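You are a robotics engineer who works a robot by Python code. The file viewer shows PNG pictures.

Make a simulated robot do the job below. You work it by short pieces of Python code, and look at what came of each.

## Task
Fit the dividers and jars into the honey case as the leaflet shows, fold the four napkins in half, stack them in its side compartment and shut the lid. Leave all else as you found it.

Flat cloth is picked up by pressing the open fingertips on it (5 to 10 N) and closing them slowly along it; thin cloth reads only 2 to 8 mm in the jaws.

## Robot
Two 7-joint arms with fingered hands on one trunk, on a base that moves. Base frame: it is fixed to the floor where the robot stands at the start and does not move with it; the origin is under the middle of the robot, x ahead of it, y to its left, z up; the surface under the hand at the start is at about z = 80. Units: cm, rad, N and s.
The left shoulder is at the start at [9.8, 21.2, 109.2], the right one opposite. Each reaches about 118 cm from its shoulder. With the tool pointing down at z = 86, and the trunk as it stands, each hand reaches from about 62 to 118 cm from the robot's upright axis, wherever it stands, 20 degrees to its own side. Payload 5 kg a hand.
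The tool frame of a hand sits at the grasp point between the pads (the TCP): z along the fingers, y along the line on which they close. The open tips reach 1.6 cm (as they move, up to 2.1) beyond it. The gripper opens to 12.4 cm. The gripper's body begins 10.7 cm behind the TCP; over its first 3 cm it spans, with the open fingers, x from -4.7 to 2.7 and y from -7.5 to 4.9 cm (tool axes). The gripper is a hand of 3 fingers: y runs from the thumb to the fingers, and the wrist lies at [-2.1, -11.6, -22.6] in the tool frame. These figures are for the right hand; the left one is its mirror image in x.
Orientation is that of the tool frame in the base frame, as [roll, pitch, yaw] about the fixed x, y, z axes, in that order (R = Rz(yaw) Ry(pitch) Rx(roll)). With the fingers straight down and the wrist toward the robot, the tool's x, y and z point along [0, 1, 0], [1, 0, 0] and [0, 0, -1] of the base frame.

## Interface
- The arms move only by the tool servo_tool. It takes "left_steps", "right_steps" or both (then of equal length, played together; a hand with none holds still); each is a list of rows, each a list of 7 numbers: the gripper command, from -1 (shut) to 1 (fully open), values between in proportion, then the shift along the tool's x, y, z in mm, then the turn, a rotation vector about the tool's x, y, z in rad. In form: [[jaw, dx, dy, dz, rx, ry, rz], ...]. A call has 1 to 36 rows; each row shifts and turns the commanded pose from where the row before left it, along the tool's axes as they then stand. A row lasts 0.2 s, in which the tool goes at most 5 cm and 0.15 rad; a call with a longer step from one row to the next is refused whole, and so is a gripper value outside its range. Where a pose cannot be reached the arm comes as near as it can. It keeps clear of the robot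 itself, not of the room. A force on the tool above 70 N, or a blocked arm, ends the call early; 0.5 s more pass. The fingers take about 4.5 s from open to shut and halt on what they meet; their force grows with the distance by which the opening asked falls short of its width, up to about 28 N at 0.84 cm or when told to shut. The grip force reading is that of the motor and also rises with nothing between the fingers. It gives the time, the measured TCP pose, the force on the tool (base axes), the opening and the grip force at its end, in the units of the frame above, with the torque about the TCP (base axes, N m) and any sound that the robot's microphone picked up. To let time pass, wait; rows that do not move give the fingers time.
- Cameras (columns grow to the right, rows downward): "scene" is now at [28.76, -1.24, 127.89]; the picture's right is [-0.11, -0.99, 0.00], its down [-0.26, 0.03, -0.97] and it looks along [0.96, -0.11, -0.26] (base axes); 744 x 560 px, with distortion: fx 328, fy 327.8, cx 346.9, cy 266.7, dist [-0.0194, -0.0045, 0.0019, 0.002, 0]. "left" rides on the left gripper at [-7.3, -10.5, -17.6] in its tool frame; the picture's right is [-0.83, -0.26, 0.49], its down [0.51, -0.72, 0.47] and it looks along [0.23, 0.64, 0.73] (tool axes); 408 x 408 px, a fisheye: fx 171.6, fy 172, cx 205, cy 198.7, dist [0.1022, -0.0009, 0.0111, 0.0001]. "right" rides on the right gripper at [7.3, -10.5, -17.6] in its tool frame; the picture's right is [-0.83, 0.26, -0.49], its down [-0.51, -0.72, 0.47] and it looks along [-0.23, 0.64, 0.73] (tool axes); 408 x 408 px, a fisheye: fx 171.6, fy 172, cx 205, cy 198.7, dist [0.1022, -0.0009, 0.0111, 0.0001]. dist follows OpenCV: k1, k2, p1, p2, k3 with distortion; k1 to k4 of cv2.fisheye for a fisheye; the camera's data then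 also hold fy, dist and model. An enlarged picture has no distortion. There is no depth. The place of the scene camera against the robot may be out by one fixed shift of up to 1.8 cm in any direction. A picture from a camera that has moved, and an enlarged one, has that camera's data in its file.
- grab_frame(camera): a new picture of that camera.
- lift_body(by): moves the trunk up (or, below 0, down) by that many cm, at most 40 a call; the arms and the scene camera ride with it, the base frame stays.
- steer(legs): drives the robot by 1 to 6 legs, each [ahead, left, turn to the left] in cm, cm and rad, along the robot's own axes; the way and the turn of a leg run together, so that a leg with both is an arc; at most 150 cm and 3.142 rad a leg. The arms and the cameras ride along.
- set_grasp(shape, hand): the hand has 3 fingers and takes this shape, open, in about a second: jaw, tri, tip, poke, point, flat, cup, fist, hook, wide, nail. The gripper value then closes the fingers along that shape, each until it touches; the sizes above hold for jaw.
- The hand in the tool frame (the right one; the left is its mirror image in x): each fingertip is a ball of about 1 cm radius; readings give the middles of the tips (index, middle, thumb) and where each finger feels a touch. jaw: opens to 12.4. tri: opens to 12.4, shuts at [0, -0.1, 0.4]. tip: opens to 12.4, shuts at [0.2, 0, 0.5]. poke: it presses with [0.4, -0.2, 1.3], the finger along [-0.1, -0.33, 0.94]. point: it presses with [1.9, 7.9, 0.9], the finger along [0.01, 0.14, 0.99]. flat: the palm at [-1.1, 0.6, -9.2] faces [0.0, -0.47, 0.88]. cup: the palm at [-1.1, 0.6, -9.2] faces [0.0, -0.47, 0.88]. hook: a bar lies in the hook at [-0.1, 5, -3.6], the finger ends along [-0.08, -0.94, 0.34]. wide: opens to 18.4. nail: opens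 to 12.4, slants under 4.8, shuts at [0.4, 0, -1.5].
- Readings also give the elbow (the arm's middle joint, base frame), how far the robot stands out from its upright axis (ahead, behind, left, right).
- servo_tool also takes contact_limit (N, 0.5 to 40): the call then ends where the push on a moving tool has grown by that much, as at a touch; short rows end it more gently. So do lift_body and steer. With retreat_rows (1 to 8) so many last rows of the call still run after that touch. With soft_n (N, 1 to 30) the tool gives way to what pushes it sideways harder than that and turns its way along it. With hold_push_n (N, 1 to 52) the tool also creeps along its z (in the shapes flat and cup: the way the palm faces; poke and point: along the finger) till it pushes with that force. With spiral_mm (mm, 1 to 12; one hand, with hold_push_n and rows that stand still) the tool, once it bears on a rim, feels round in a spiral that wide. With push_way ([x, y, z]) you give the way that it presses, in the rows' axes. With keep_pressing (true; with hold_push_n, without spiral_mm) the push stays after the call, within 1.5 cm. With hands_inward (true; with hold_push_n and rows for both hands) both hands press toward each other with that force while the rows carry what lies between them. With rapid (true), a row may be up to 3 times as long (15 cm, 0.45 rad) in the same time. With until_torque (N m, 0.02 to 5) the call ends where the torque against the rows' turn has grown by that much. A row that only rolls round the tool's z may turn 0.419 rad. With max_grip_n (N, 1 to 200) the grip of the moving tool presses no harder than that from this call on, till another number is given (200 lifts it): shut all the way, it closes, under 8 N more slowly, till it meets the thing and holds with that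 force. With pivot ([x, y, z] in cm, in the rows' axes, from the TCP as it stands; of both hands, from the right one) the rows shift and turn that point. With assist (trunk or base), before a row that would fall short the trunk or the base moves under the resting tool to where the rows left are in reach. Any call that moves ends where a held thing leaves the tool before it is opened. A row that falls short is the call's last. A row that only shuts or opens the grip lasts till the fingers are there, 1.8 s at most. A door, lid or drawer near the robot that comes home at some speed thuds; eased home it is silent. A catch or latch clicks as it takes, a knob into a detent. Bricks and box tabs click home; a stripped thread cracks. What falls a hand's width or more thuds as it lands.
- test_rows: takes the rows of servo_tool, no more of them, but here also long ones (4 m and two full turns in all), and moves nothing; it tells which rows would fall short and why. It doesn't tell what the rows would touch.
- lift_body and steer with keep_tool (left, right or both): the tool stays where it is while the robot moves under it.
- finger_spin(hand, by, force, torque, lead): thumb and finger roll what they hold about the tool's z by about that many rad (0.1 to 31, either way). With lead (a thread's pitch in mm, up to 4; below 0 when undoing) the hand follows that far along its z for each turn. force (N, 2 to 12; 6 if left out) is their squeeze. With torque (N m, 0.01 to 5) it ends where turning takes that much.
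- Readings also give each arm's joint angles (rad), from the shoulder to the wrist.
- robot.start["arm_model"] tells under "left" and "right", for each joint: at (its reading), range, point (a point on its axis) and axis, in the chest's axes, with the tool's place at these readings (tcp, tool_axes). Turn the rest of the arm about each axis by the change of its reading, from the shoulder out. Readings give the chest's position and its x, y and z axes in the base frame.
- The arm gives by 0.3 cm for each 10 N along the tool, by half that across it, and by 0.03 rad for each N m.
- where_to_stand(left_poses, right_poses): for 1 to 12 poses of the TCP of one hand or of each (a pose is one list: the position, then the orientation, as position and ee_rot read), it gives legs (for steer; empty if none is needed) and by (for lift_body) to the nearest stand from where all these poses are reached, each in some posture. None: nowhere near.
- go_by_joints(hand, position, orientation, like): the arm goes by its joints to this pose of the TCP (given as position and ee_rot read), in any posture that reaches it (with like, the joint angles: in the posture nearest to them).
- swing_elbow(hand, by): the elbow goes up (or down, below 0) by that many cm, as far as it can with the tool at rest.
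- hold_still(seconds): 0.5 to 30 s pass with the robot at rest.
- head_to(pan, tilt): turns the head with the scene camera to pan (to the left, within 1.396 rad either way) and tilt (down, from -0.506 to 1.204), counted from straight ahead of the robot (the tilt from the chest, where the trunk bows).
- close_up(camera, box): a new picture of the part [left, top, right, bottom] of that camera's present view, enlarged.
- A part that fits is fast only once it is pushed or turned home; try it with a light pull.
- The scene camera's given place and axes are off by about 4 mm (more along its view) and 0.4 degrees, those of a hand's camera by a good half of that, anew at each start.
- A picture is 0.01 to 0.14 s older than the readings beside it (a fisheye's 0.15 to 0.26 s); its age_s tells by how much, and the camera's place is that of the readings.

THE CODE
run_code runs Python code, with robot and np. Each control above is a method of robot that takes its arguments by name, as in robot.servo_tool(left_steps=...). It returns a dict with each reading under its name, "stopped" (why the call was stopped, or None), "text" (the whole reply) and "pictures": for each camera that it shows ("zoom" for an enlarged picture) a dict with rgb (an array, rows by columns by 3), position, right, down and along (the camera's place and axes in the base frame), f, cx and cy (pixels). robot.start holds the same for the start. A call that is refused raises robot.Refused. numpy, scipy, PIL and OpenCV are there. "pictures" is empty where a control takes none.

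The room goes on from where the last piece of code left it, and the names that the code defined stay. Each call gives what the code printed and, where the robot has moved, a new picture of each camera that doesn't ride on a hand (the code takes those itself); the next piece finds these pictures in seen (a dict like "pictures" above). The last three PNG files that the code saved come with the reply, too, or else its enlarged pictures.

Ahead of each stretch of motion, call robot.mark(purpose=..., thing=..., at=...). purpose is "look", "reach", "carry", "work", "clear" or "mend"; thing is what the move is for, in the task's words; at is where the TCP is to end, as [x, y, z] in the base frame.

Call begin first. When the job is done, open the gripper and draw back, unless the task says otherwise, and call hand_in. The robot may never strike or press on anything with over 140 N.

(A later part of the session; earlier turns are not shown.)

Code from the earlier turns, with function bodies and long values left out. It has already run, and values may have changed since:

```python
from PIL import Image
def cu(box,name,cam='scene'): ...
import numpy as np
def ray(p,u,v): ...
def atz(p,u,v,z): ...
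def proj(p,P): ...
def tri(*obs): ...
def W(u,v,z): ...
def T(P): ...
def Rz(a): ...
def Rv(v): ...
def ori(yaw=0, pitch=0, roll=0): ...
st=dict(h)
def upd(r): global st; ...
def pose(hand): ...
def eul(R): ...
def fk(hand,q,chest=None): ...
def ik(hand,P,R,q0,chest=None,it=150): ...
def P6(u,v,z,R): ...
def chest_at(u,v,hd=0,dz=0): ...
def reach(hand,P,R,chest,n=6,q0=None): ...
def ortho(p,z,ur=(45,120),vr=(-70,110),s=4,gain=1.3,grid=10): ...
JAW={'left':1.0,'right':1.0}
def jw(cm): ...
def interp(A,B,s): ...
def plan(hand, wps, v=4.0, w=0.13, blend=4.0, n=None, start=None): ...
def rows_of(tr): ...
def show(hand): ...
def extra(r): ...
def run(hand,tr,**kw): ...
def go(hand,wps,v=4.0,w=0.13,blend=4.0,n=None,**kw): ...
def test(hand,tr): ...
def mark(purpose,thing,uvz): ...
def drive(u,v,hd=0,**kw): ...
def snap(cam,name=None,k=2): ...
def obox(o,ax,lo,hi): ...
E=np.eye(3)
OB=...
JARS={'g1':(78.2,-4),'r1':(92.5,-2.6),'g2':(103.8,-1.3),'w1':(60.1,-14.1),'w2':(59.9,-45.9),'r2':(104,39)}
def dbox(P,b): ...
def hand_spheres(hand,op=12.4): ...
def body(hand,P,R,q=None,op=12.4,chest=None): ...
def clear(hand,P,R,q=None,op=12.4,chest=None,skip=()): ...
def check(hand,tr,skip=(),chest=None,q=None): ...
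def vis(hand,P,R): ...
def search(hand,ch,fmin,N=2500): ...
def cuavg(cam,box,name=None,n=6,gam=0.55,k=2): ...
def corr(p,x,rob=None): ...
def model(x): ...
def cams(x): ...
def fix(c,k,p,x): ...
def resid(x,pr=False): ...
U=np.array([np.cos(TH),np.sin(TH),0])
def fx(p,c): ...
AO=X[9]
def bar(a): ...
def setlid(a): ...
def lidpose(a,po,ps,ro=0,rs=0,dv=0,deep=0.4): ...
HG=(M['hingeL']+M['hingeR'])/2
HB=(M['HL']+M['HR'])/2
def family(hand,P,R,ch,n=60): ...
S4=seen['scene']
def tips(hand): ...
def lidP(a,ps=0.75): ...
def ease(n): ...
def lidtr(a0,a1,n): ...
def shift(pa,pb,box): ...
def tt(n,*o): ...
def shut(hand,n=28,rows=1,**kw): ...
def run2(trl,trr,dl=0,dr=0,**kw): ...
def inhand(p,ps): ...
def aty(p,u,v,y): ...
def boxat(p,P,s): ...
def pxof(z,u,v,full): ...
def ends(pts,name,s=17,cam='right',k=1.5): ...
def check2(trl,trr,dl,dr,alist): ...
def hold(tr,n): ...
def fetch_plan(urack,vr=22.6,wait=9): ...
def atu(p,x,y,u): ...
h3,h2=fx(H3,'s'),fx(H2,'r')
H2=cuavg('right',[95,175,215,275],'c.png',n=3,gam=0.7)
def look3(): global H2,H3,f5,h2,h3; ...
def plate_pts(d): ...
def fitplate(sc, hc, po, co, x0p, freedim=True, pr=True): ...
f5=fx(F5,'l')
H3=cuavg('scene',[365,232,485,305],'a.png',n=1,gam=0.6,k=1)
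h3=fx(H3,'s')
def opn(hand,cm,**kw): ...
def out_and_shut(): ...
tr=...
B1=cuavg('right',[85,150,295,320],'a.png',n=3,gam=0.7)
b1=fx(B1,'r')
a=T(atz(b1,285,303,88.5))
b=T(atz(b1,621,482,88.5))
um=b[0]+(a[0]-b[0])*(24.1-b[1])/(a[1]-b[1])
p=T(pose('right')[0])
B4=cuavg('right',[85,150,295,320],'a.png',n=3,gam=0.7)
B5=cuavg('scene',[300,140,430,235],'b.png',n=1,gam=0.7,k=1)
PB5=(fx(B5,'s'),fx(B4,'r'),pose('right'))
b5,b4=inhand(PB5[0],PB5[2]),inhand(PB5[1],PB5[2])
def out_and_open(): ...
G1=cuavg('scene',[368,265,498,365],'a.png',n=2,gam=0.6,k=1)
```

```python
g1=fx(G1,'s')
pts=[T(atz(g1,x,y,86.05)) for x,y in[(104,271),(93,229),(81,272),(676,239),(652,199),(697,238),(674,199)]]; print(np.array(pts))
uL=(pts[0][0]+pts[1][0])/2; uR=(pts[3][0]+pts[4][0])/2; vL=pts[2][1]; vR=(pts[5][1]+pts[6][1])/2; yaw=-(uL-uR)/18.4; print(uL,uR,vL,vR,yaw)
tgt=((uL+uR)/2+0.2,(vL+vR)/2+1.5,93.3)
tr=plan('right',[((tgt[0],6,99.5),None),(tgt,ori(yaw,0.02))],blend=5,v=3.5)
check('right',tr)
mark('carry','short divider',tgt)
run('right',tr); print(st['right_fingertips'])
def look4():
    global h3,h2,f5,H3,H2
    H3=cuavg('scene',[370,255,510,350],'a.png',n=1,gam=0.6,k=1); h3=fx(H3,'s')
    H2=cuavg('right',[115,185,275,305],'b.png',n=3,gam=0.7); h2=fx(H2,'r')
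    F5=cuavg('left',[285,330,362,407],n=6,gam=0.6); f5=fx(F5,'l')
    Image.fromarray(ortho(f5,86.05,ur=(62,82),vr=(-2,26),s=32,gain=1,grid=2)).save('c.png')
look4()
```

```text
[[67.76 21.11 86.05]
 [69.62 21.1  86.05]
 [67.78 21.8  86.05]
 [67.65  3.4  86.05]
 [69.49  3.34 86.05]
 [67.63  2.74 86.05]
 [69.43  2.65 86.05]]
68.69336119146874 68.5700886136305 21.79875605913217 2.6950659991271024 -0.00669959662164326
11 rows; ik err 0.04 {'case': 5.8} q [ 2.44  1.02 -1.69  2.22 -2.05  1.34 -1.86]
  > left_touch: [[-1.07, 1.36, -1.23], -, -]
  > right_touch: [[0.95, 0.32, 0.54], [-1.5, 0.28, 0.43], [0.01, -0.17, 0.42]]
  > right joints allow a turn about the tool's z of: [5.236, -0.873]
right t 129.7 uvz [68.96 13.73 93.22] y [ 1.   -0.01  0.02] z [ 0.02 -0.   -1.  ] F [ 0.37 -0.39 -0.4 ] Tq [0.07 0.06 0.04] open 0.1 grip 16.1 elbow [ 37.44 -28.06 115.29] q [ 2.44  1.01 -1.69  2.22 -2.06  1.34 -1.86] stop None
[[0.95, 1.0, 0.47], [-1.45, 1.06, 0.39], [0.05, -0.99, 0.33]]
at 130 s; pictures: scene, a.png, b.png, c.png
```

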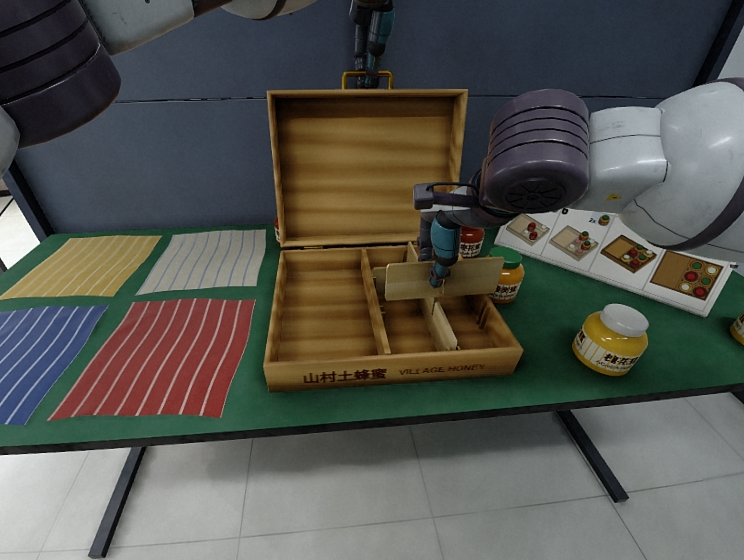

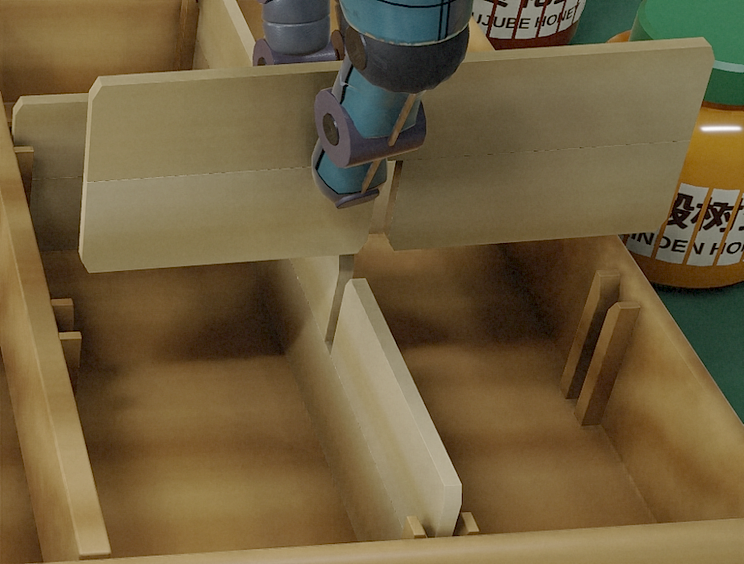

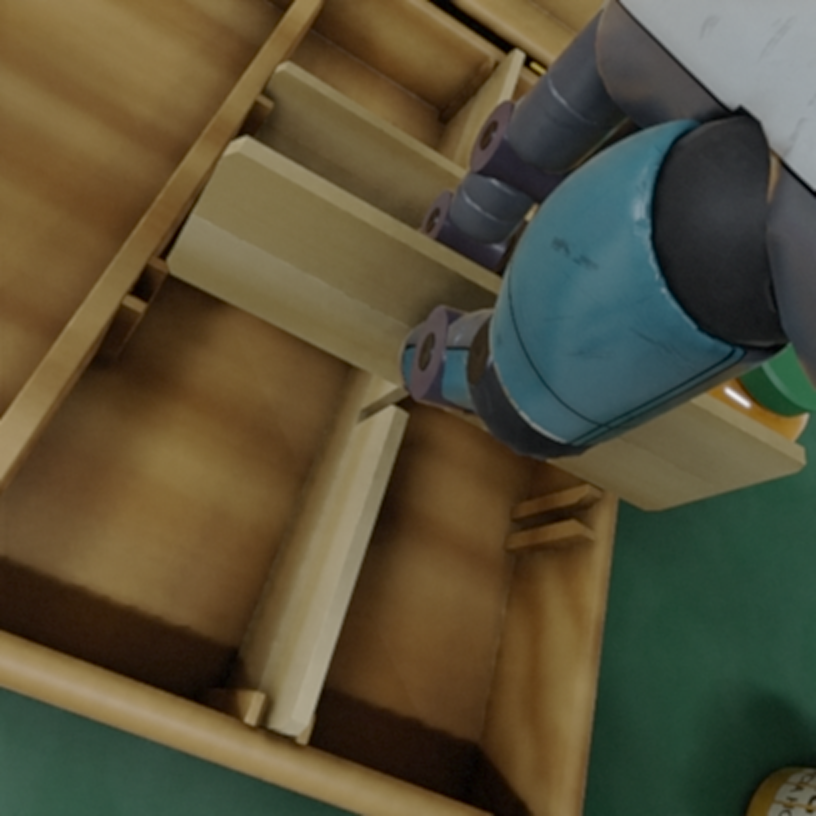

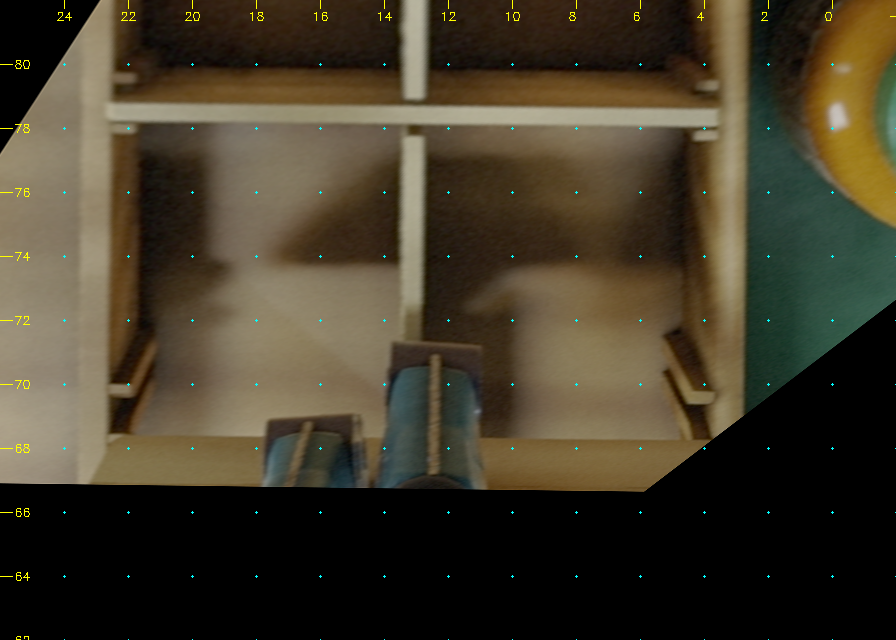

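```python
cam=T(f5['position']); print(cam)
def solve_end(x,y,uapp,bias):
    z=88
    for _ in range(8):
        u=cam[0]+(uapp-cam[0])*(cam[2]-z)/(cam[2]-86.05)-bias-0.5; P=atu(h3,x,y,u); z=P[2]
    return P
gl=T(atz(h3,72,298,86.05)); gr=T(atz(h3,598,270,86.05)); print('rear edge of rear guides',gl,gr,'walls',T(atz(h3,59,338,86.05)),T(atz(h3,640,308,86.05)))
bl,br=70.0-gl[0],69.77-gr[0]
a=solve_end(87,273,68.42,bl); b=solve_end(657,233,68.3,br); print(bl,br,a,b,'target front',gl[0]-1.18,gr[0]-1.18)
print('lup',atu(h3,80,255,a[0]),'rup',atu(h3,668,217,b[0]),'seams',atu(h3,87,181,a[0]),atu(h3,690,140,b[0]))
tt('llow',(h3,87,273),(h2,170,274)); tt('ltop',(h3,91,96),(h2,224,152)); tt('rlow',(h3,657,233),(h2,645,510)); tt('rtop',(h3,715,59),(h2,800,470)); tt('GL',(h3,81,338),(h2,137,316)); tt('GR',(h3,618,309),(h2,578,532))
```

```text
[ 87.29  13.78 133.87]
rear edge of rear guides [69.66 21.07 86.05] [69.52  3.33 86.05] walls [67.84 21.82 86.05] [67.6   2.76 86.05]
0.3380709224257572 0.2534261977010317 [68.43 20.97 88.2 ] [68.5   2.42 88.44] target front 68.48192907757424 68.33657380229896
lup [68.43 21.25 88.96] rup [68.5   2.24 89.1 ] seams [68.43 21.25 91.89] [68.5   2.39 92.18]
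llow [68.22 21.21 88.5 ] [0.18, 0.18]
ltop [68.25 21.56 95.27] [0.15, 0.15]
rlow [68.78  2.45 87.99] [0.3, 0.3]
rtop [69.15  2.12 94.53] [0.23, 0.23]
GL [67.48 21.39 86.45] [0.19, 0.19]
GR [67.89  3.56 85.63] [0.3, 0.3]
at 130 s; pictures: none, as the robot has not moved
```

```python
P_,R0_=pose('right'); p=T(P_); R1_=Rz(-0.011)@Rv(U*0.012)@R0_
mark('carry','short divider',p+[0,0.45,-3.3])
tr=plan('right',[(p+[-0.03,0.42,-0.2],R1_)],n=2); tr+=plan('right',[(p+[-0.03,0.42,-2.0],R1_)],n=4,start=tr[-1])[1:]
run('right',tr,contact_limit=4); print(st['right_fingertips']); look4()
```

```text
> left_touch: [[-1.06, 1.41, -1.1], -, -]
  > right_touch: [[0.9, 0.21, 0.46], [-1.6, 0.22, 0.46], [0.1, -0.31, 0.43]]
  > right joints allow a turn about the tool's z of: [5.236, -0.873]
right t 131.4 uvz [69.05 14.14 91.26] y [ 1.   -0.02  0.02] z [ 0.02  0.01 -1.  ] F [-0.13  0.06 -0.3 ] Tq [-0.01 -0.01  0.  ] open 0.0 grip 16.0 elbow [ 37.81 -27.9  114.42] q [ 2.4   1.01 -1.7   2.23 -2.1   1.33 -1.82] stop None
[[0.93, 0.84, 0.48], [-1.57, 1.03, 0.42], [0.08, -1.05, 0.49]]
at 131 s; pictures: scene, a.png, b.png, c.png
```

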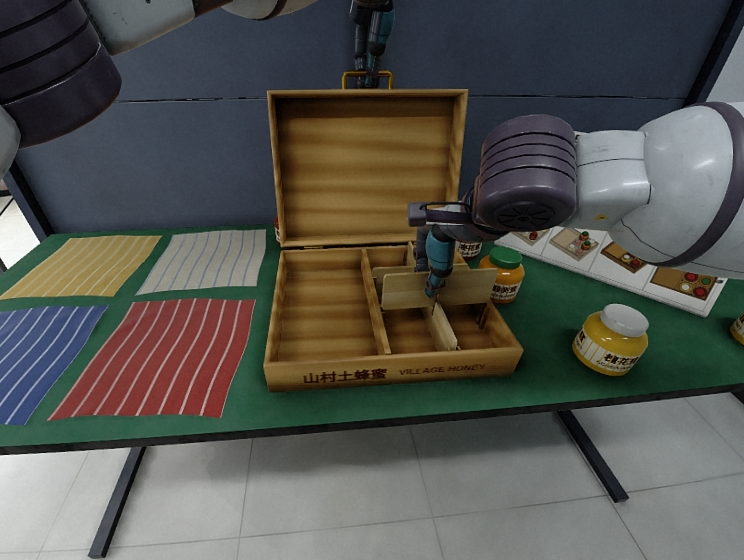

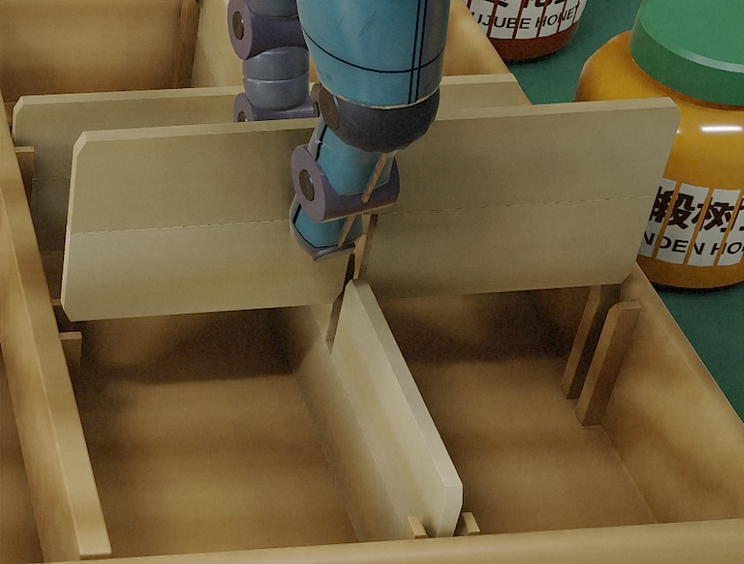

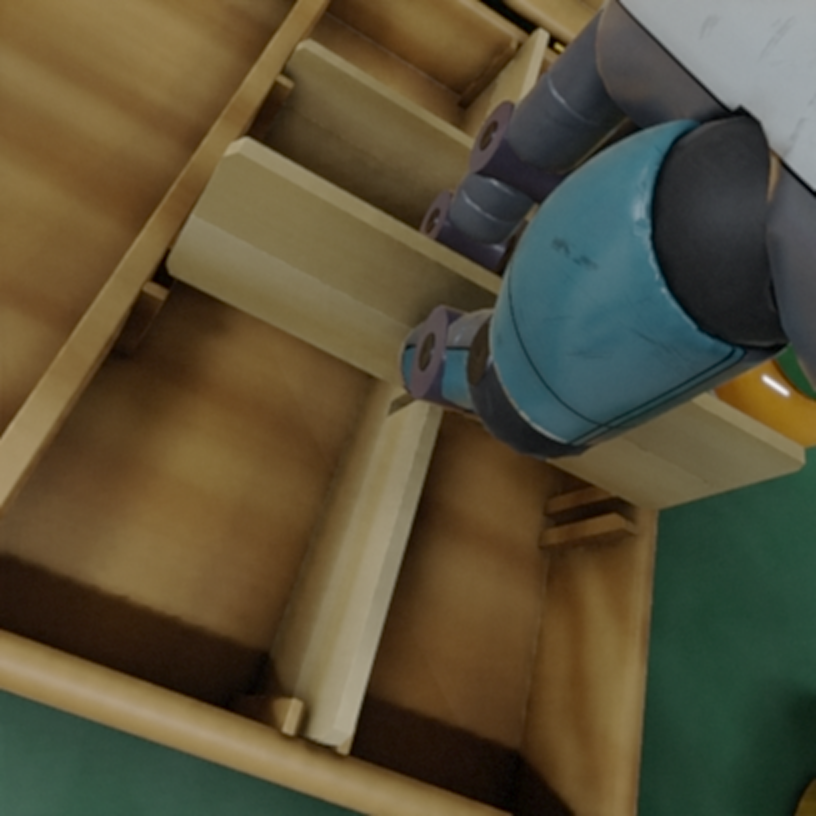

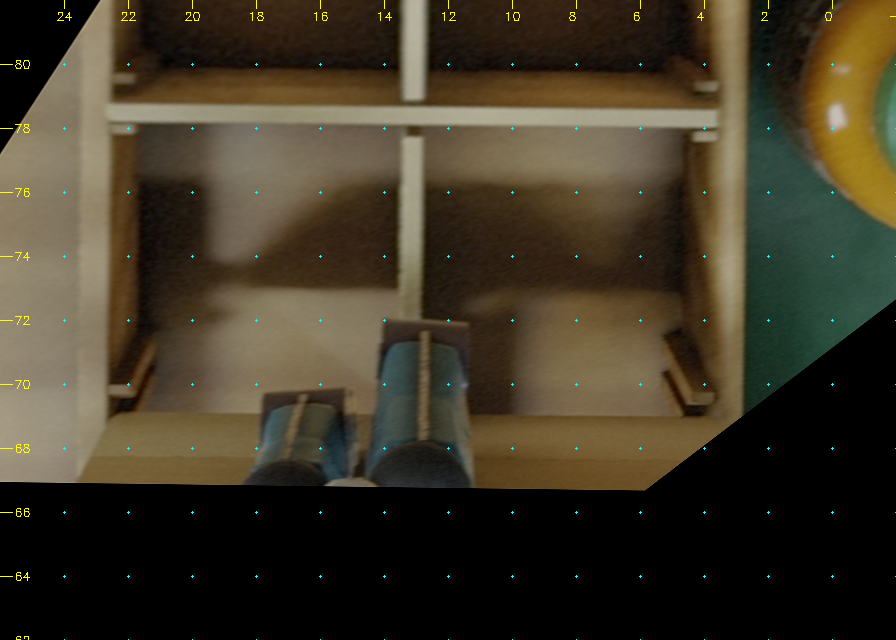

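```python
a=solve_end(70,322,69.15,bl); b=solve_end(623,283,69.0,br); print(a,b,'target front',gl[0]-1.18,gr[0]-1.18)
print('lup',atu(h3,62,303,a[0]),'rup',atu(h3,634,267,b[0]),'seams',atu(h3,70,232,a[0]),atu(h3,658,196,b[0]))
print('partition edge',[T(atz(h3,x,y,86.1)) for x,y in[(14,150),(58,332),(110,553)]])
E1=cuavg('scene',[370,295,400,325],'a.png',n=2,gam=0.6,k=1); E2=cuavg('scene',[472,290,502,320],'b.png',n=2,gam=0.6,k=1); e1,e2=fx(E1,'s'),fx(E2,'s')
```

```text
[68.37 21.41 86.21] [68.4   3.11 86.45] target front 68.48192907757424 68.33657380229896
lup [68.37 21.72 87.05] rup [68.4   2.91 87.13] seams [68.37 21.67 89.97] [68.4   2.92 90.08]
partition edge [array([77.64, 21.76, 86.1 ]), array([68.07, 21.84, 86.1 ]), array([59.2 , 21.96, 86.1 ])]
at 131 s; pictures: a.png, b.png
```

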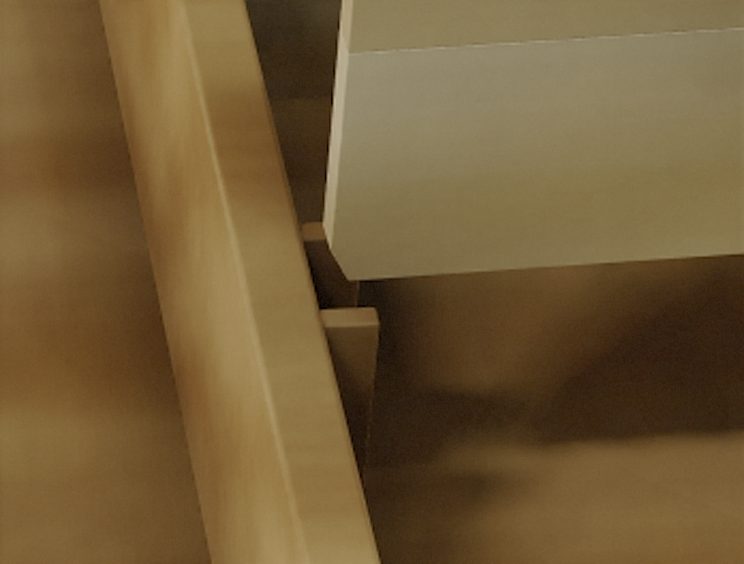

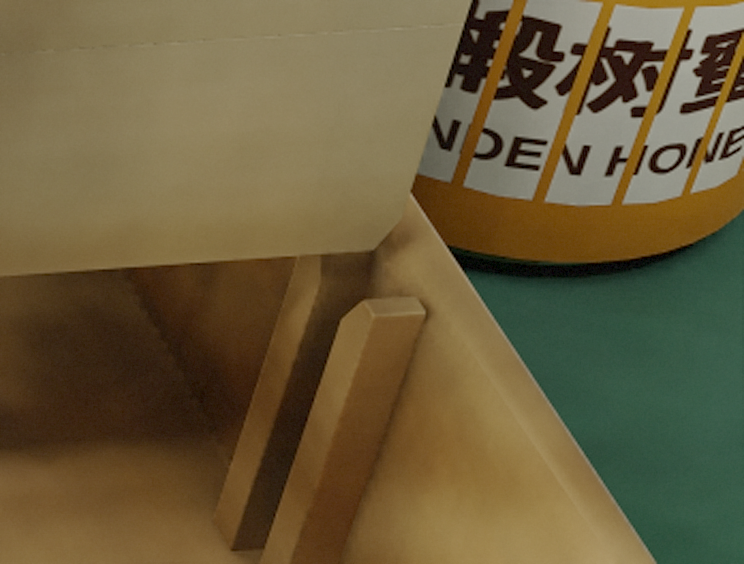

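```python
P_,R0_=pose('right'); p=T(P_)
go('right',[(p+[0.03,-0.03,-1.55],None)],n=4,contact_limit=4)
H3=cuavg('scene',[370,255,510,350],'b.png',n=1,gam=0.6,k=1); h3=fx(H3,'s')
```

```text
> left_touch: [[-1.13, 1.45, -1.16], -, -]
  > right_touch: [[0.87, 0.23, 0.54], [-1.66, 0.3, 0.41], [0.03, -0.32, 0.39]]
  > right joints allow a turn about the tool's z of: [5.236, -0.873]
right t 132.6 uvz [69.06 14.14 89.64] y [ 1.   -0.02  0.02] z [ 0.02  0.   -1.  ] F [-0.19 -0.07 -0.4 ] Tq [ 0.01 -0.01 -0.03] open 0.0 grip 16.0 elbow [ 37.91 -27.88 114.11] q [ 2.38  1.01 -1.72  2.23 -2.13  1.31 -1.81] stop None
at 133 s; pictures: scene, b.png
```

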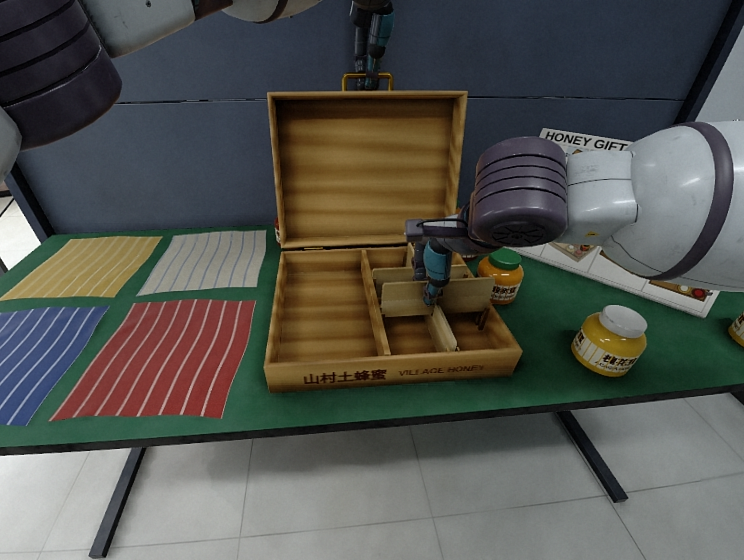

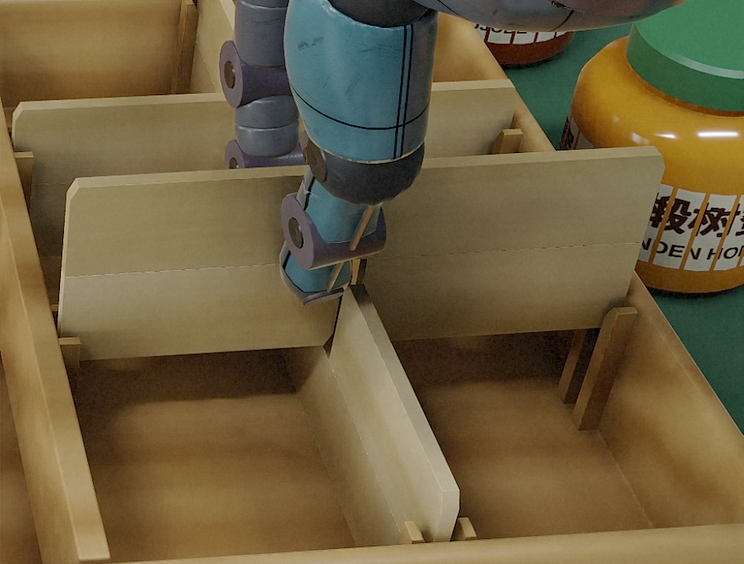

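```python
mark('clear','short divider',T(pose('right')[0]))
opn('right',2.4)
H3=cuavg('scene',[360,235,530,365],'a.png',n=1,gam=0.6,k=1); h3=fx(H3,'s')
J1=cuavg('scene',[555,295,665,385],'b.png',n=1,gam=0.7,k=1)
Rr=snap('right','r.png')
```

```text
> left_mean force: [0.78, 1.79, -2.19]
  > left_touch: [[-1.1, 1.37, -1.24], -, -]
  > right_mean force: [0.02, 0.05, -0.23]
  > right joints allow a turn about the tool's z of: [5.236, -0.873]
right t 134.2 uvz [69.08 14.14 89.69] y [ 1.   -0.02  0.02] z [ 0.02  0.01 -1.  ] F [-0.06 -0.13  0.  ] Tq [ 0.03 -0.01  0.01] open 2.11 grip 0.2 elbow [ 37.91 -27.88 114.11] q [ 2.38  1.01 -1.72  2.23 -2.13  1.31 -1.81] stop None
at 134 s; pictures: scene, a.png, b.png, r.png
```

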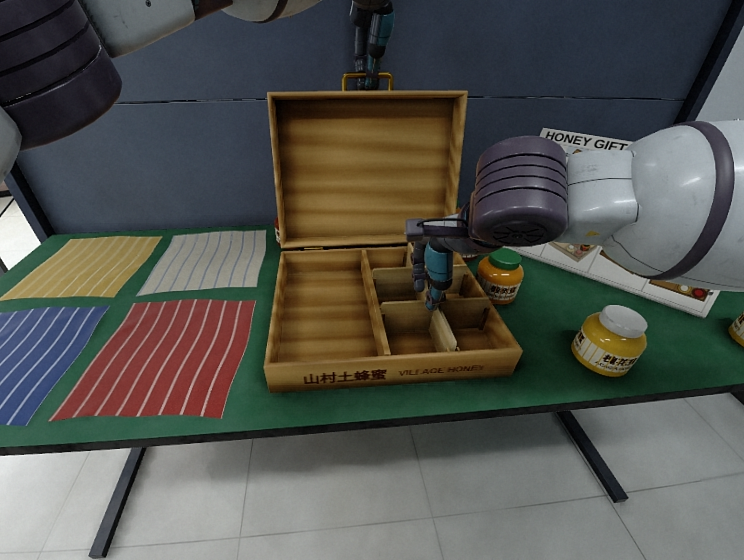

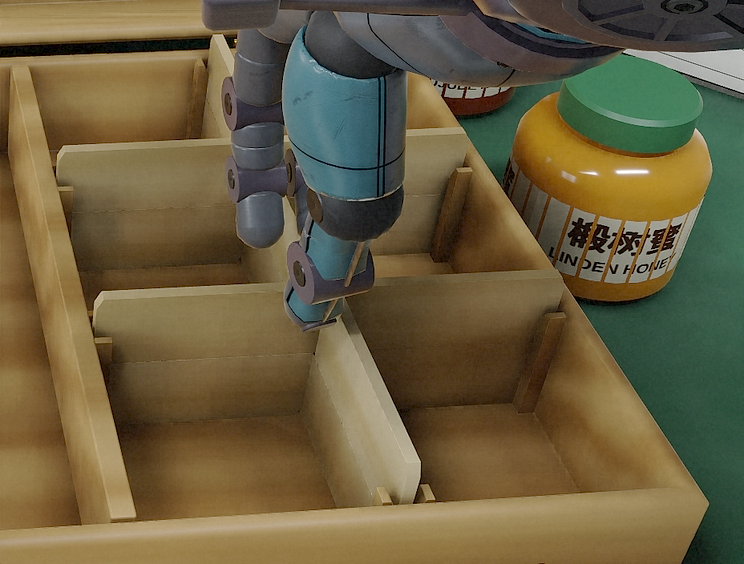

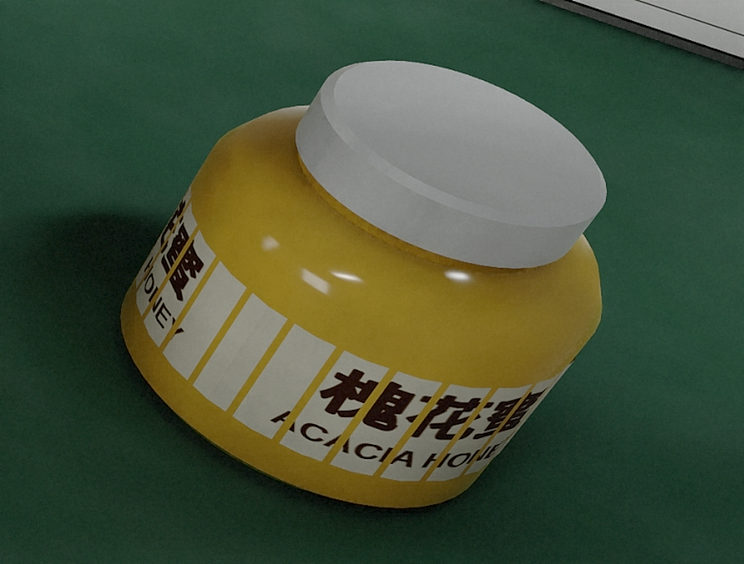

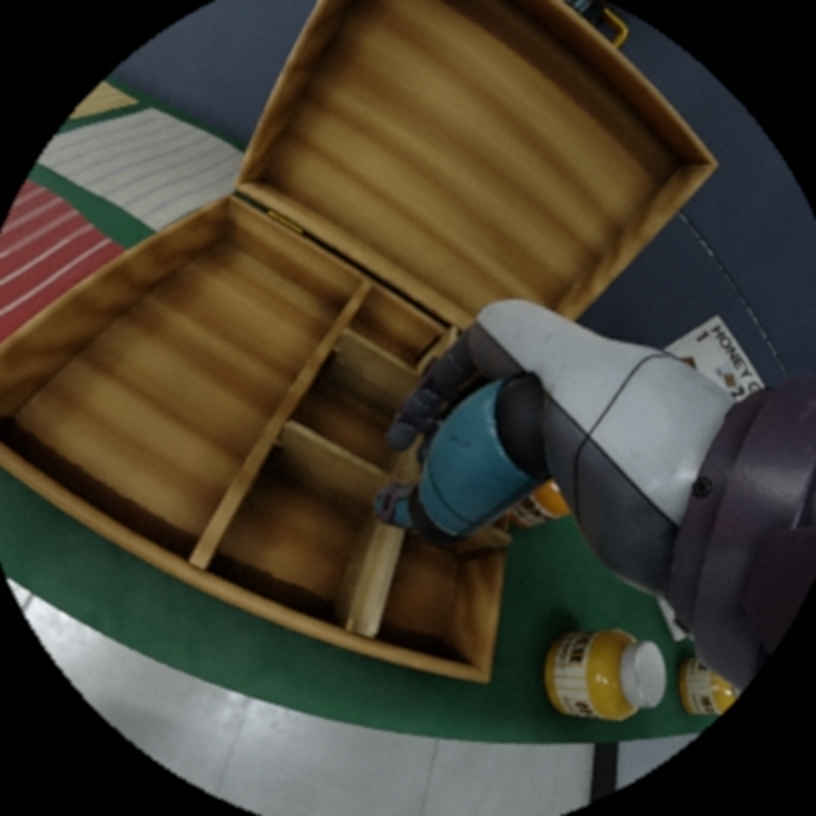

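```python
def circ(P):
    P=np.array(P)[:,:2]; A=np.c_[2*P,np.ones(len(P))]; s=np.linalg.lstsq(A,(P**2).sum(1),rcond=None)[0]; c=s[:2]; r=np.sqrt(s[2]+c@c); return c,round(r,2),np.abs(np.linalg.norm(P-c,axis=1)-r).max().round(2)
j1=fx(J1,'s')
for z in(89.0,89.4,89.8): print(z,circ([T(atz(j1,x,y,z)) for x,y in[(320,97),(345,67),(385,60),(500,82),(580,145),(606,195),(560,227),(450,205),(360,155)]]))
for z in(87.4,87.8): print('cap low',z,circ([T(atz(j1,x,y,z)) for x,y in[(296,140),(315,178),(380,228),(450,258),(520,267),(570,250)]]))
for z in(80.2,80.6): print('base',z,circ([T(atz(j1,x,y,z)) for x,y in[(121,320),(150,383),(250,465),(330,497),(400,507),(460,492)]]))
x1=T(atz(h3,218,35,87.8)); x2=T(atz(h3,413,459,87.8)); s1=[T(atz(h3,x,y,87.8)) for x,y in[(63,147),(461,130),(102,294),(556,273)]]
print(x1,x2,np.array(s1))
print('corners',[T(atz(h3,x,y,86.1)) for x,y in[(27,66),(134,517),(672,489)]])
```

```text
89.0 (array([ 60.73, -15.48]), np.float64(2.99), np.float64(0.24))
89.4 (array([ 60.37, -14.95]), np.float64(2.96), np.float64(0.23))
89.8 (array([ 60.  , -14.43]), np.float64(2.92), np.float64(0.23))
cap low 87.4 (array([ 60.81, -15.6 ]), np.float64(2.97), np.float64(0.03))
cap low 87.8 (array([ 60.46, -15.1 ]), np.float64(2.94), np.float64(0.02))
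base 80.2 (array([ 60.44, -15.07]), np.float64(4.21), np.float64(0.03))
base 80.6 (array([ 60.14, -14.65]), np.float64(4.17), np.float64(0.03))
[87.34 12.19 87.8 ] [59.46 12.42 87.8 ] [[78.49 21.45 87.8 ]
 [78.27  3.23 87.8 ]
 [68.68 21.48 87.8 ]
 [68.36  3.28 87.8 ]]
corners [array([87.92, 21.69, 86.1 ]), array([59.22, 21.98, 86.1 ]), array([58.79,  3.  , 86.1 ])]
at 134 s; pictures: none, as the robot has not moved
```

```python
CELL=dict(FL=(63.78,17.28),FR=(63.63,7.5),ML=(73.55,17.17),MR=(73.42,7.38),RL=(83.3,17.05),RR=(83.15,7.27))
JARS.update(w1=(60.35,-14.95),w2=(59.6,-46.4),r1=(92.5,-3.3),g1=(78.2,-4.6),g2=(103.9,-1.5),r2=(102.6,38.9))
HG=HG+[0.35,-0.45,0]; 
def setlid(a):
    la=np.array([-np.cos(a),0,np.sin(a)]); ln=np.array([np.sin(a),0,np.cos(a)])
    OB['lid']=obox([HG[0],0,HG[2]],[la,E[1],ln],[0.3,2.0,0],[30.8,40.5,5.05]); OB['handle']=obox([HG[0],0,HG[2]],[la,E[1],ln],[30.8,16.3,1.5],[34.4,26.2,2.5])
HB=HB+[0.35,-0.45,0]; setlid(AO)
ql=np.array(st['left_joint angles']); res=[]
for yaw in(-0.4,-0.6,-0.8,-1.0,-1.2,-1.4,-1.6):
  for pitch in(0,0.15,0.3):
    for roll in(-0.3,-0.15,0,0.15):
        R=ori(yaw,pitch,roll); P=W(102.6,38.9,89.0); q,e1,e2=ik('left',P,R,ql); c=clear('left',P,R,q,7.5,skip=('r2',))
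        c2=clear('left',P+W(0,6,3),R,q,7.5,skip=('r2',))
        if e1<0.1: res.append((round(min(c['lid'],c['wall']),1),yaw,pitch,roll,round(q[3],2)))
res.sort(reverse=True); print(res[:25])
```

```text
[(3.8, -1.0, 0.15, -0.3, np.float64(0.2)), (3.7, -1.0, 0.3, -0.3, np.float64(0.49)), (3.1, -0.8, 0.3, -0.3, np.float64(0.82)), (3.0, -0.8, 0.15, -0.3, np.float64(0.7)), (2.5, -0.8, 0, -0.3, np.float64(0.5)), (2.5, -1.2, 0.3, -0.15, np.float64(0.39)), (2.3, -0.6, 0.3, -0.3, np.float64(1.03)), (2.1, -0.6, 0.15, -0.3, np.float64(0.92)), (1.9, -1.0, 0.3, -0.15, np.float64(0.77)), (1.9, -1.0, 0.15, -0.15, np.float64(0.66)), (1.4, -1.0, 0, -0.15, np.float64(0.47)), (1.3, -0.6, 0, -0.3, np.float64(0.76)), (1.3, -0.8, 0.3, -0.15, np.float64(0.98)), (1.3, -1.4, 0.3, 0, np.float64(0.33)), (1.2, -0.4, 0.3, -0.3, np.float64(1.18)), (1.2, -1.4, 0.15, 0, np.float64(0.16)), (1.1, -0.8, 0.15, -0.15, np.float64(0.87)), (1.0, -0.4, 0.15, -0.3, np.float64(1.07)), (0.9, -1.2, 0.15, 0, np.float64(0.66)), (0.7, -0.8, 0, -0.15, np.float64(0.72)), (0.7, -1.2, 0.3, 0, np.float64(0.74)), (0.6, -0.4, 0, -0.3, np.float64(0.93)), (0.6, -0.6, 0.3, -0.15, np.float64(1.14)), (0.3, -0.6, 0.15, -0.15, np.float64(1.02)), (0.2, -1.0, 0.15, 0, np.float64(0.86))]
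at 134 s; pictures: none, as the robot has not moved
```

```python
RL2=ori(-1.0,0.1,-0.22)
pl_=T(pose('left')[0]); JAW['left']=jw(3.2)
trl=plan('left',[(pl_+[0,0.5,5.5],None),((96,44,122),ori(-0.3,0.08,-0.05),jw(6)),((96,55,106),ori(-0.8,0.1,-0.15)),((99.5,49,94.5),RL2,jw(8.0))],blend=5)
check('left',trl,skip=('handle',)); test('left',trl)
pr_=T(pose('right')[0])
trr=plan('right',[(pr_+[0,0,6],None,jw(3.5)),((62,-8,98),None),((60.6,-14.8,94),ori(0),jw(8.2))],blend=6)
check('right',trr); test('right',trr)
JAW['left']=-1
```

```text
16 rows; ik err 0.01 {'lid': -0.5, 'r2': 5.1} q [ 2.13  0.43 -1.16  0.69  1.89 -1.36 -0.73]
16 rows
every row is in reach
left fingertips at the last pose, as now bent (base frame): [[109.8, 7.7, 94.3], [112.1, 8.3, 93.9], [110.7, 9.0, 94.3]]
14 rows; ik err 0.03 {'case': 2.2, 'w1': 3.9} q [ 2.49  1.64 -1.68  2.19 -1.83  1.19 -2.53]
14 rows
every row is in reach
right fingertips at the last pose, as now bent (base frame): [[53.1, -35.9, 93.4], [52.3, -38.2, 93.4], [48.8, -35.1, 93.5]]
at 134 s; pictures: scene
```

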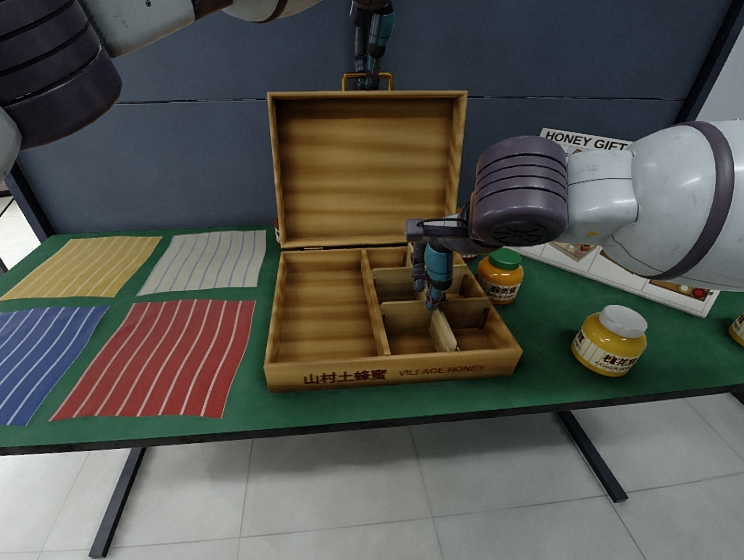

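```python
mark('clear','lid handle',pl_)
opn('left',3.2)
pl_=T(pose('left')[0])
trl=plan('left',[(pl_+[0,0.5,6],None),((96,49,122),ori(-0.3,0.08,-0.05),jw(6)),((96,57,105),ori(-0.8,0.1,-0.15)),((99.5,50,95),RL2,jw(8.0))],blend=5)
check('left',trl[3:],skip=('handle',))
mark('reach','white jar',(60.6,-14.8,89))
run2(trl,trr)
B1=cuavg('right',[130,180,260,310],'a.png',n=3,gam=0.7)
Ll=snap('left','l.png')
```

```text
> left_mean force: [2.8, 0.1, 6.34]
  > left_touch: [-, -, [-0.49, -3.52, 1.44]]
  > right_mean force: [0.07, 0.11, -0.14]
  > left joints allow a turn about the tool's z of: [1.047, -0.698]
left t 135.9 uvz [ 99.21  21.27 117.8 ] y [ 1.   -0.    0.08] z [ 0.08 -0.01 -1.  ] F [ 6.18  1.78 21.8 ] Tq [-0.08  0.65 -0.03] open 4.15 grip 0.0 elbow [ 54.96  51.86 125.51] q [ 2.53  0.05 -1.48  0.83  1.24 -1.36  0.8 ] stop None
14 rows; ik err 0.01 {'lid': 5.2} q [ 2.14  0.43 -1.16  0.66  1.9  -1.37 -0.75]
  > left joints allow a turn about the tool's z of: [0.175, -2.618]
  > right joints allow a turn about the tool's z of: [5.585, -0.349]
left t 139.9 uvz [99.68 49.84 93.91] y [ 0.54 -0.84  0.1 ] z [-0.12 -0.2  -0.97] F [-0.31  0.52  0.6 ] Tq [-0.02 -0.04  0.04] open 7.72 grip 0.0 elbow [ 54.64  70.2  107.2 ] q [ 2.13  0.43 -1.15  0.68  1.89 -1.36 -0.75] stop None
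right t 139.9 uvz [ 60.42 -14.81  93.89] y [ 1. -0.  0.] z [ 0.  0. -1.] F [-0.28  0.43  0.1 ] Tq [-0.07 -0.05 -0.05] open 7.89 grip 0.0 elbow [ 10.11 -37.28 108.82] q [ 2.48  1.64 -1.66  2.2  -1.83  1.19 -2.53] stop None
at 140 s; pictures: scene, a.png, l.png
```

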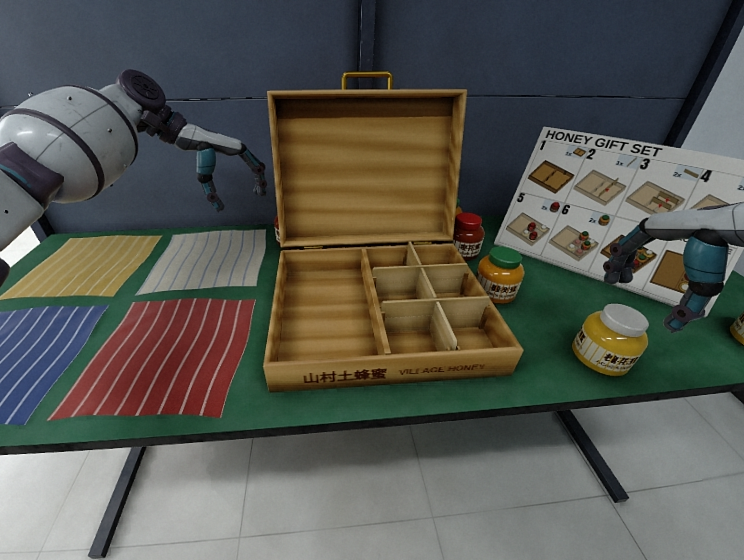

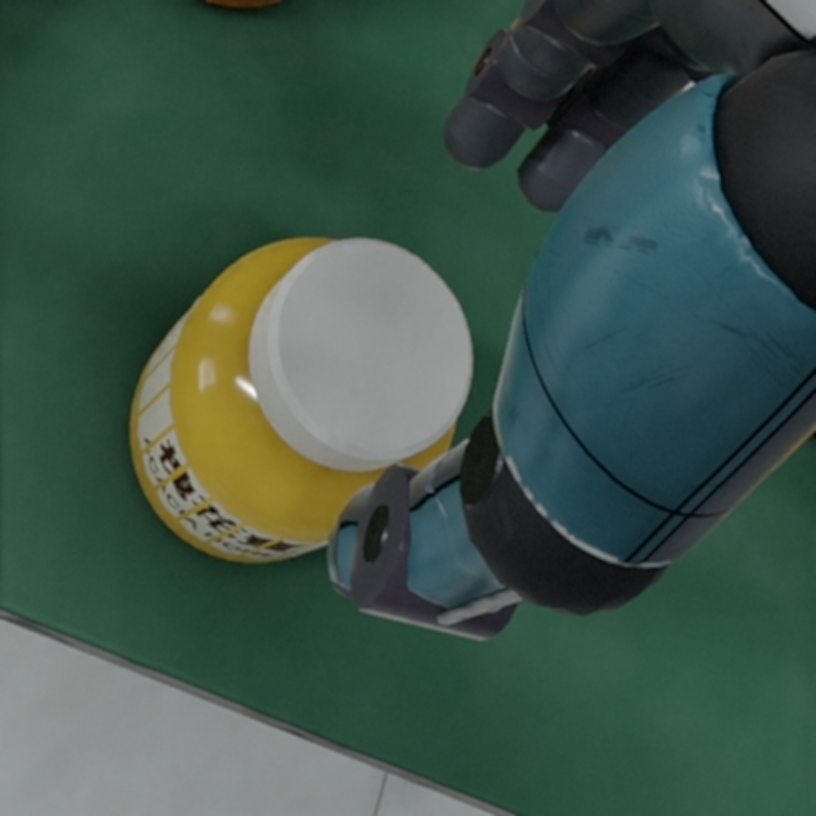

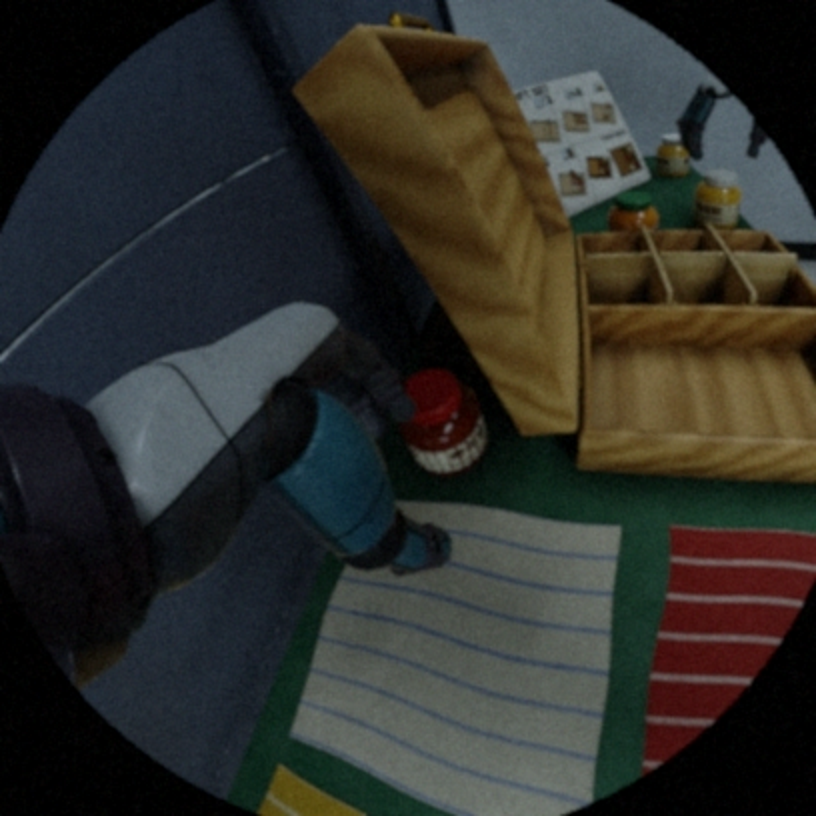

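```python
def capfit(z,lo,hi=None,seed=None):
    pass
b1=fx(B1,'r')
pts=[(270,320),(300,262),(360,239),(430,268),(470,340),(455,410),(385,458),(310,430),(277,375)]
c,r_,e=circ([T(atz(b1,x,y,89.35)) for x,y in pts]); print(c,r_,e, 'raw',circ([T(atz(B1,x,y,89.35)) for x,y in pts]))
assert np.linalg.norm(c-JARS['w1'])<1.2
go('right',[((c[0],c[1]+0.25,89.0),None)],v=2.0,contact_limit=6)
shut('right',28)
B2=cuavg('right',[130,180,260,310],'a.png',n=2,gam=0.7); J1=cuavg('scene',[555,265,695,385],'b.png',n=1,gam=0.7,k=1)
```

```text
[ 60.43 -14.1 ] 2.84 0.07 raw (array([ 60.56, -14.11]), np.float64(2.88), np.float64(0.07))
  > right joints allow a turn about the tool's z of: [5.585, -0.349]
right t 142.2 uvz [ 60.43 -13.85  89.05] y [ 1. -0.  0.] z [ 0.    0.01 -1.  ] F [ 0.02 -0.32 -0.1 ] Tq [ 0.05 -0.    0.04] open 7.89 grip 0.1 elbow [ 10.01 -37.35 108.6 ] q [ 2.39  1.64 -1.69  2.22 -1.92  1.1  -2.47] stop None
  > left_mean force: [-0.09, 0.39, 0.18]
  > right_mean force: [0.73, -0.26, 0.3]
  > right_touch: [[0.46, 2.85, 0.49], [-1.22, 3.37, 0.93], [0.02, -2.53, 0.25]]
  > right joints allow a turn about the tool's z of: [5.585, -0.349]
right t 144.3 uvz [ 60.43 -13.81  89.02] y [ 1.   -0.    0.01] z [ 0.01  0.   -1.  ] F [1.79 0.92 1.6 ] Tq [-0.07 -0.08  0.04] open 4.9 grip 27.6 elbow [  9.9  -37.25 108.59] q [ 2.39  1.64 -1.7   2.23 -1.92  1.1  -2.47] stop None
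[[0.91, 3.39, 0.45], [-1.69, 3.72, 0.49], [-0.02, -3.24, 0.27]]
at 144 s; pictures: scene, a.png, b.png
```

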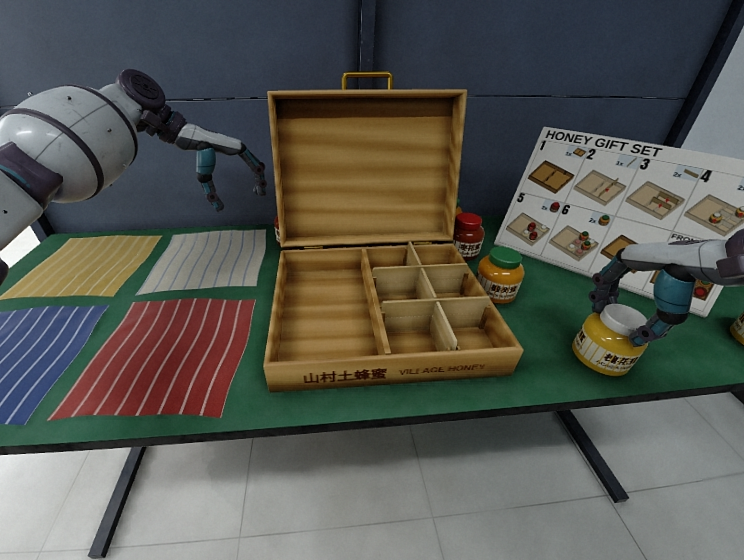

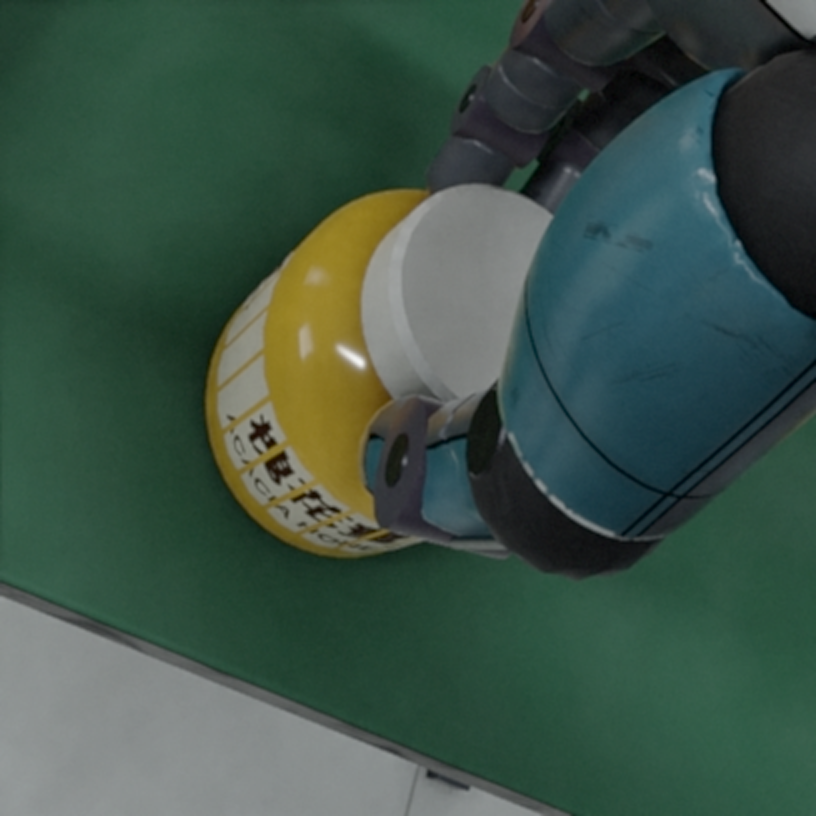

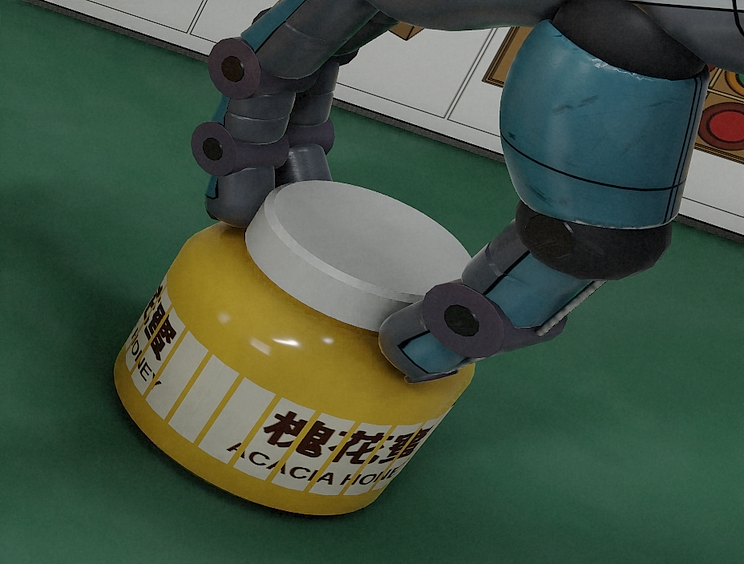

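```python
def capcentre(hand):
    c,r_,_=circ(np.array(st[hand+'_fingertips'])); return np.array([c[0],c[1],0.45]),r_
print(capcentre('right'))
p=T(pose('right')[0]); del JARS['w1']
mark('carry','white jar',(83.3,8.3,89.6))
go('right',[(p+[0,0,3],None)],v=1.5); print(capcentre('right'))
assert st['right_wrist_force'][2]<-2
go('right',[(p+[0,1,10.5],None),((74,5,100.5),None),((83.3,8.3,98.2),None)],blend=5,v=3.5); print(capcentre('right'))
def lookjar(hand='right',box=(360,195,520,345)):
    global h3,h2,H3,H2
    H3=cuavg('scene',box,'a.png',n=1,gam=0.6,k=1); h3=fx(H3,'s')
    H2=cuavg(hand,[125,175,265,315] if hand=='right' else [145,175,285,315],'b.png',n=3,gam=0.65); h2=fx(H2,hand)
lookjar()
```

```text
(array([-0.81,  0.25,  0.45]), np.float64(3.58))
  > right_touch: [[0.52, 2.92, 0.43], [-1.31, 2.99, 0.61], [-0.03, -2.62, 0.33]]
  > right joints allow a turn about the tool's z of: [5.585, -0.349]
right t 145.4 uvz [ 60.5  -13.95  91.91] y [ 1. -0. -0.] z [-0.    0.01 -1.  ] F [-0.26  0.11 -6.8 ] Tq [ 0.03 -0.02 -0.01] open 4.79 grip 28.5 elbow [ 10.34 -37.3  108.89] q [ 2.41  1.64 -1.64  2.21 -1.86  1.16 -2.5 ] stop None
(array([-0.82,  0.16,  0.45]), np.float64(3.67))
  > right_touch: [[0.49, 2.94, 0.5], [-1.31, 3.19, 0.68], [0.01, -2.6, 0.32]]
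  > right joints allow a turn about the tool's z of: [5.061, -0.524]
right t 149.2 uvz [83.23  8.4  98.33] y [ 1. -0. -0.] z [-0.    0.01 -1.  ] F [ 0.09  0.04 -6.9 ] Tq [0.03 0.03 0.  ] open 4.76 grip 28.3 elbow [ 40.62 -25.18 117.01] q [ 2.47  0.92 -1.68  1.79 -1.89  1.24 -2.2 ] stop None
(array([-0.82,  0.16,  0.45]), np.float64(3.67))
at 149 s; pictures: scene, a.png, b.png
```

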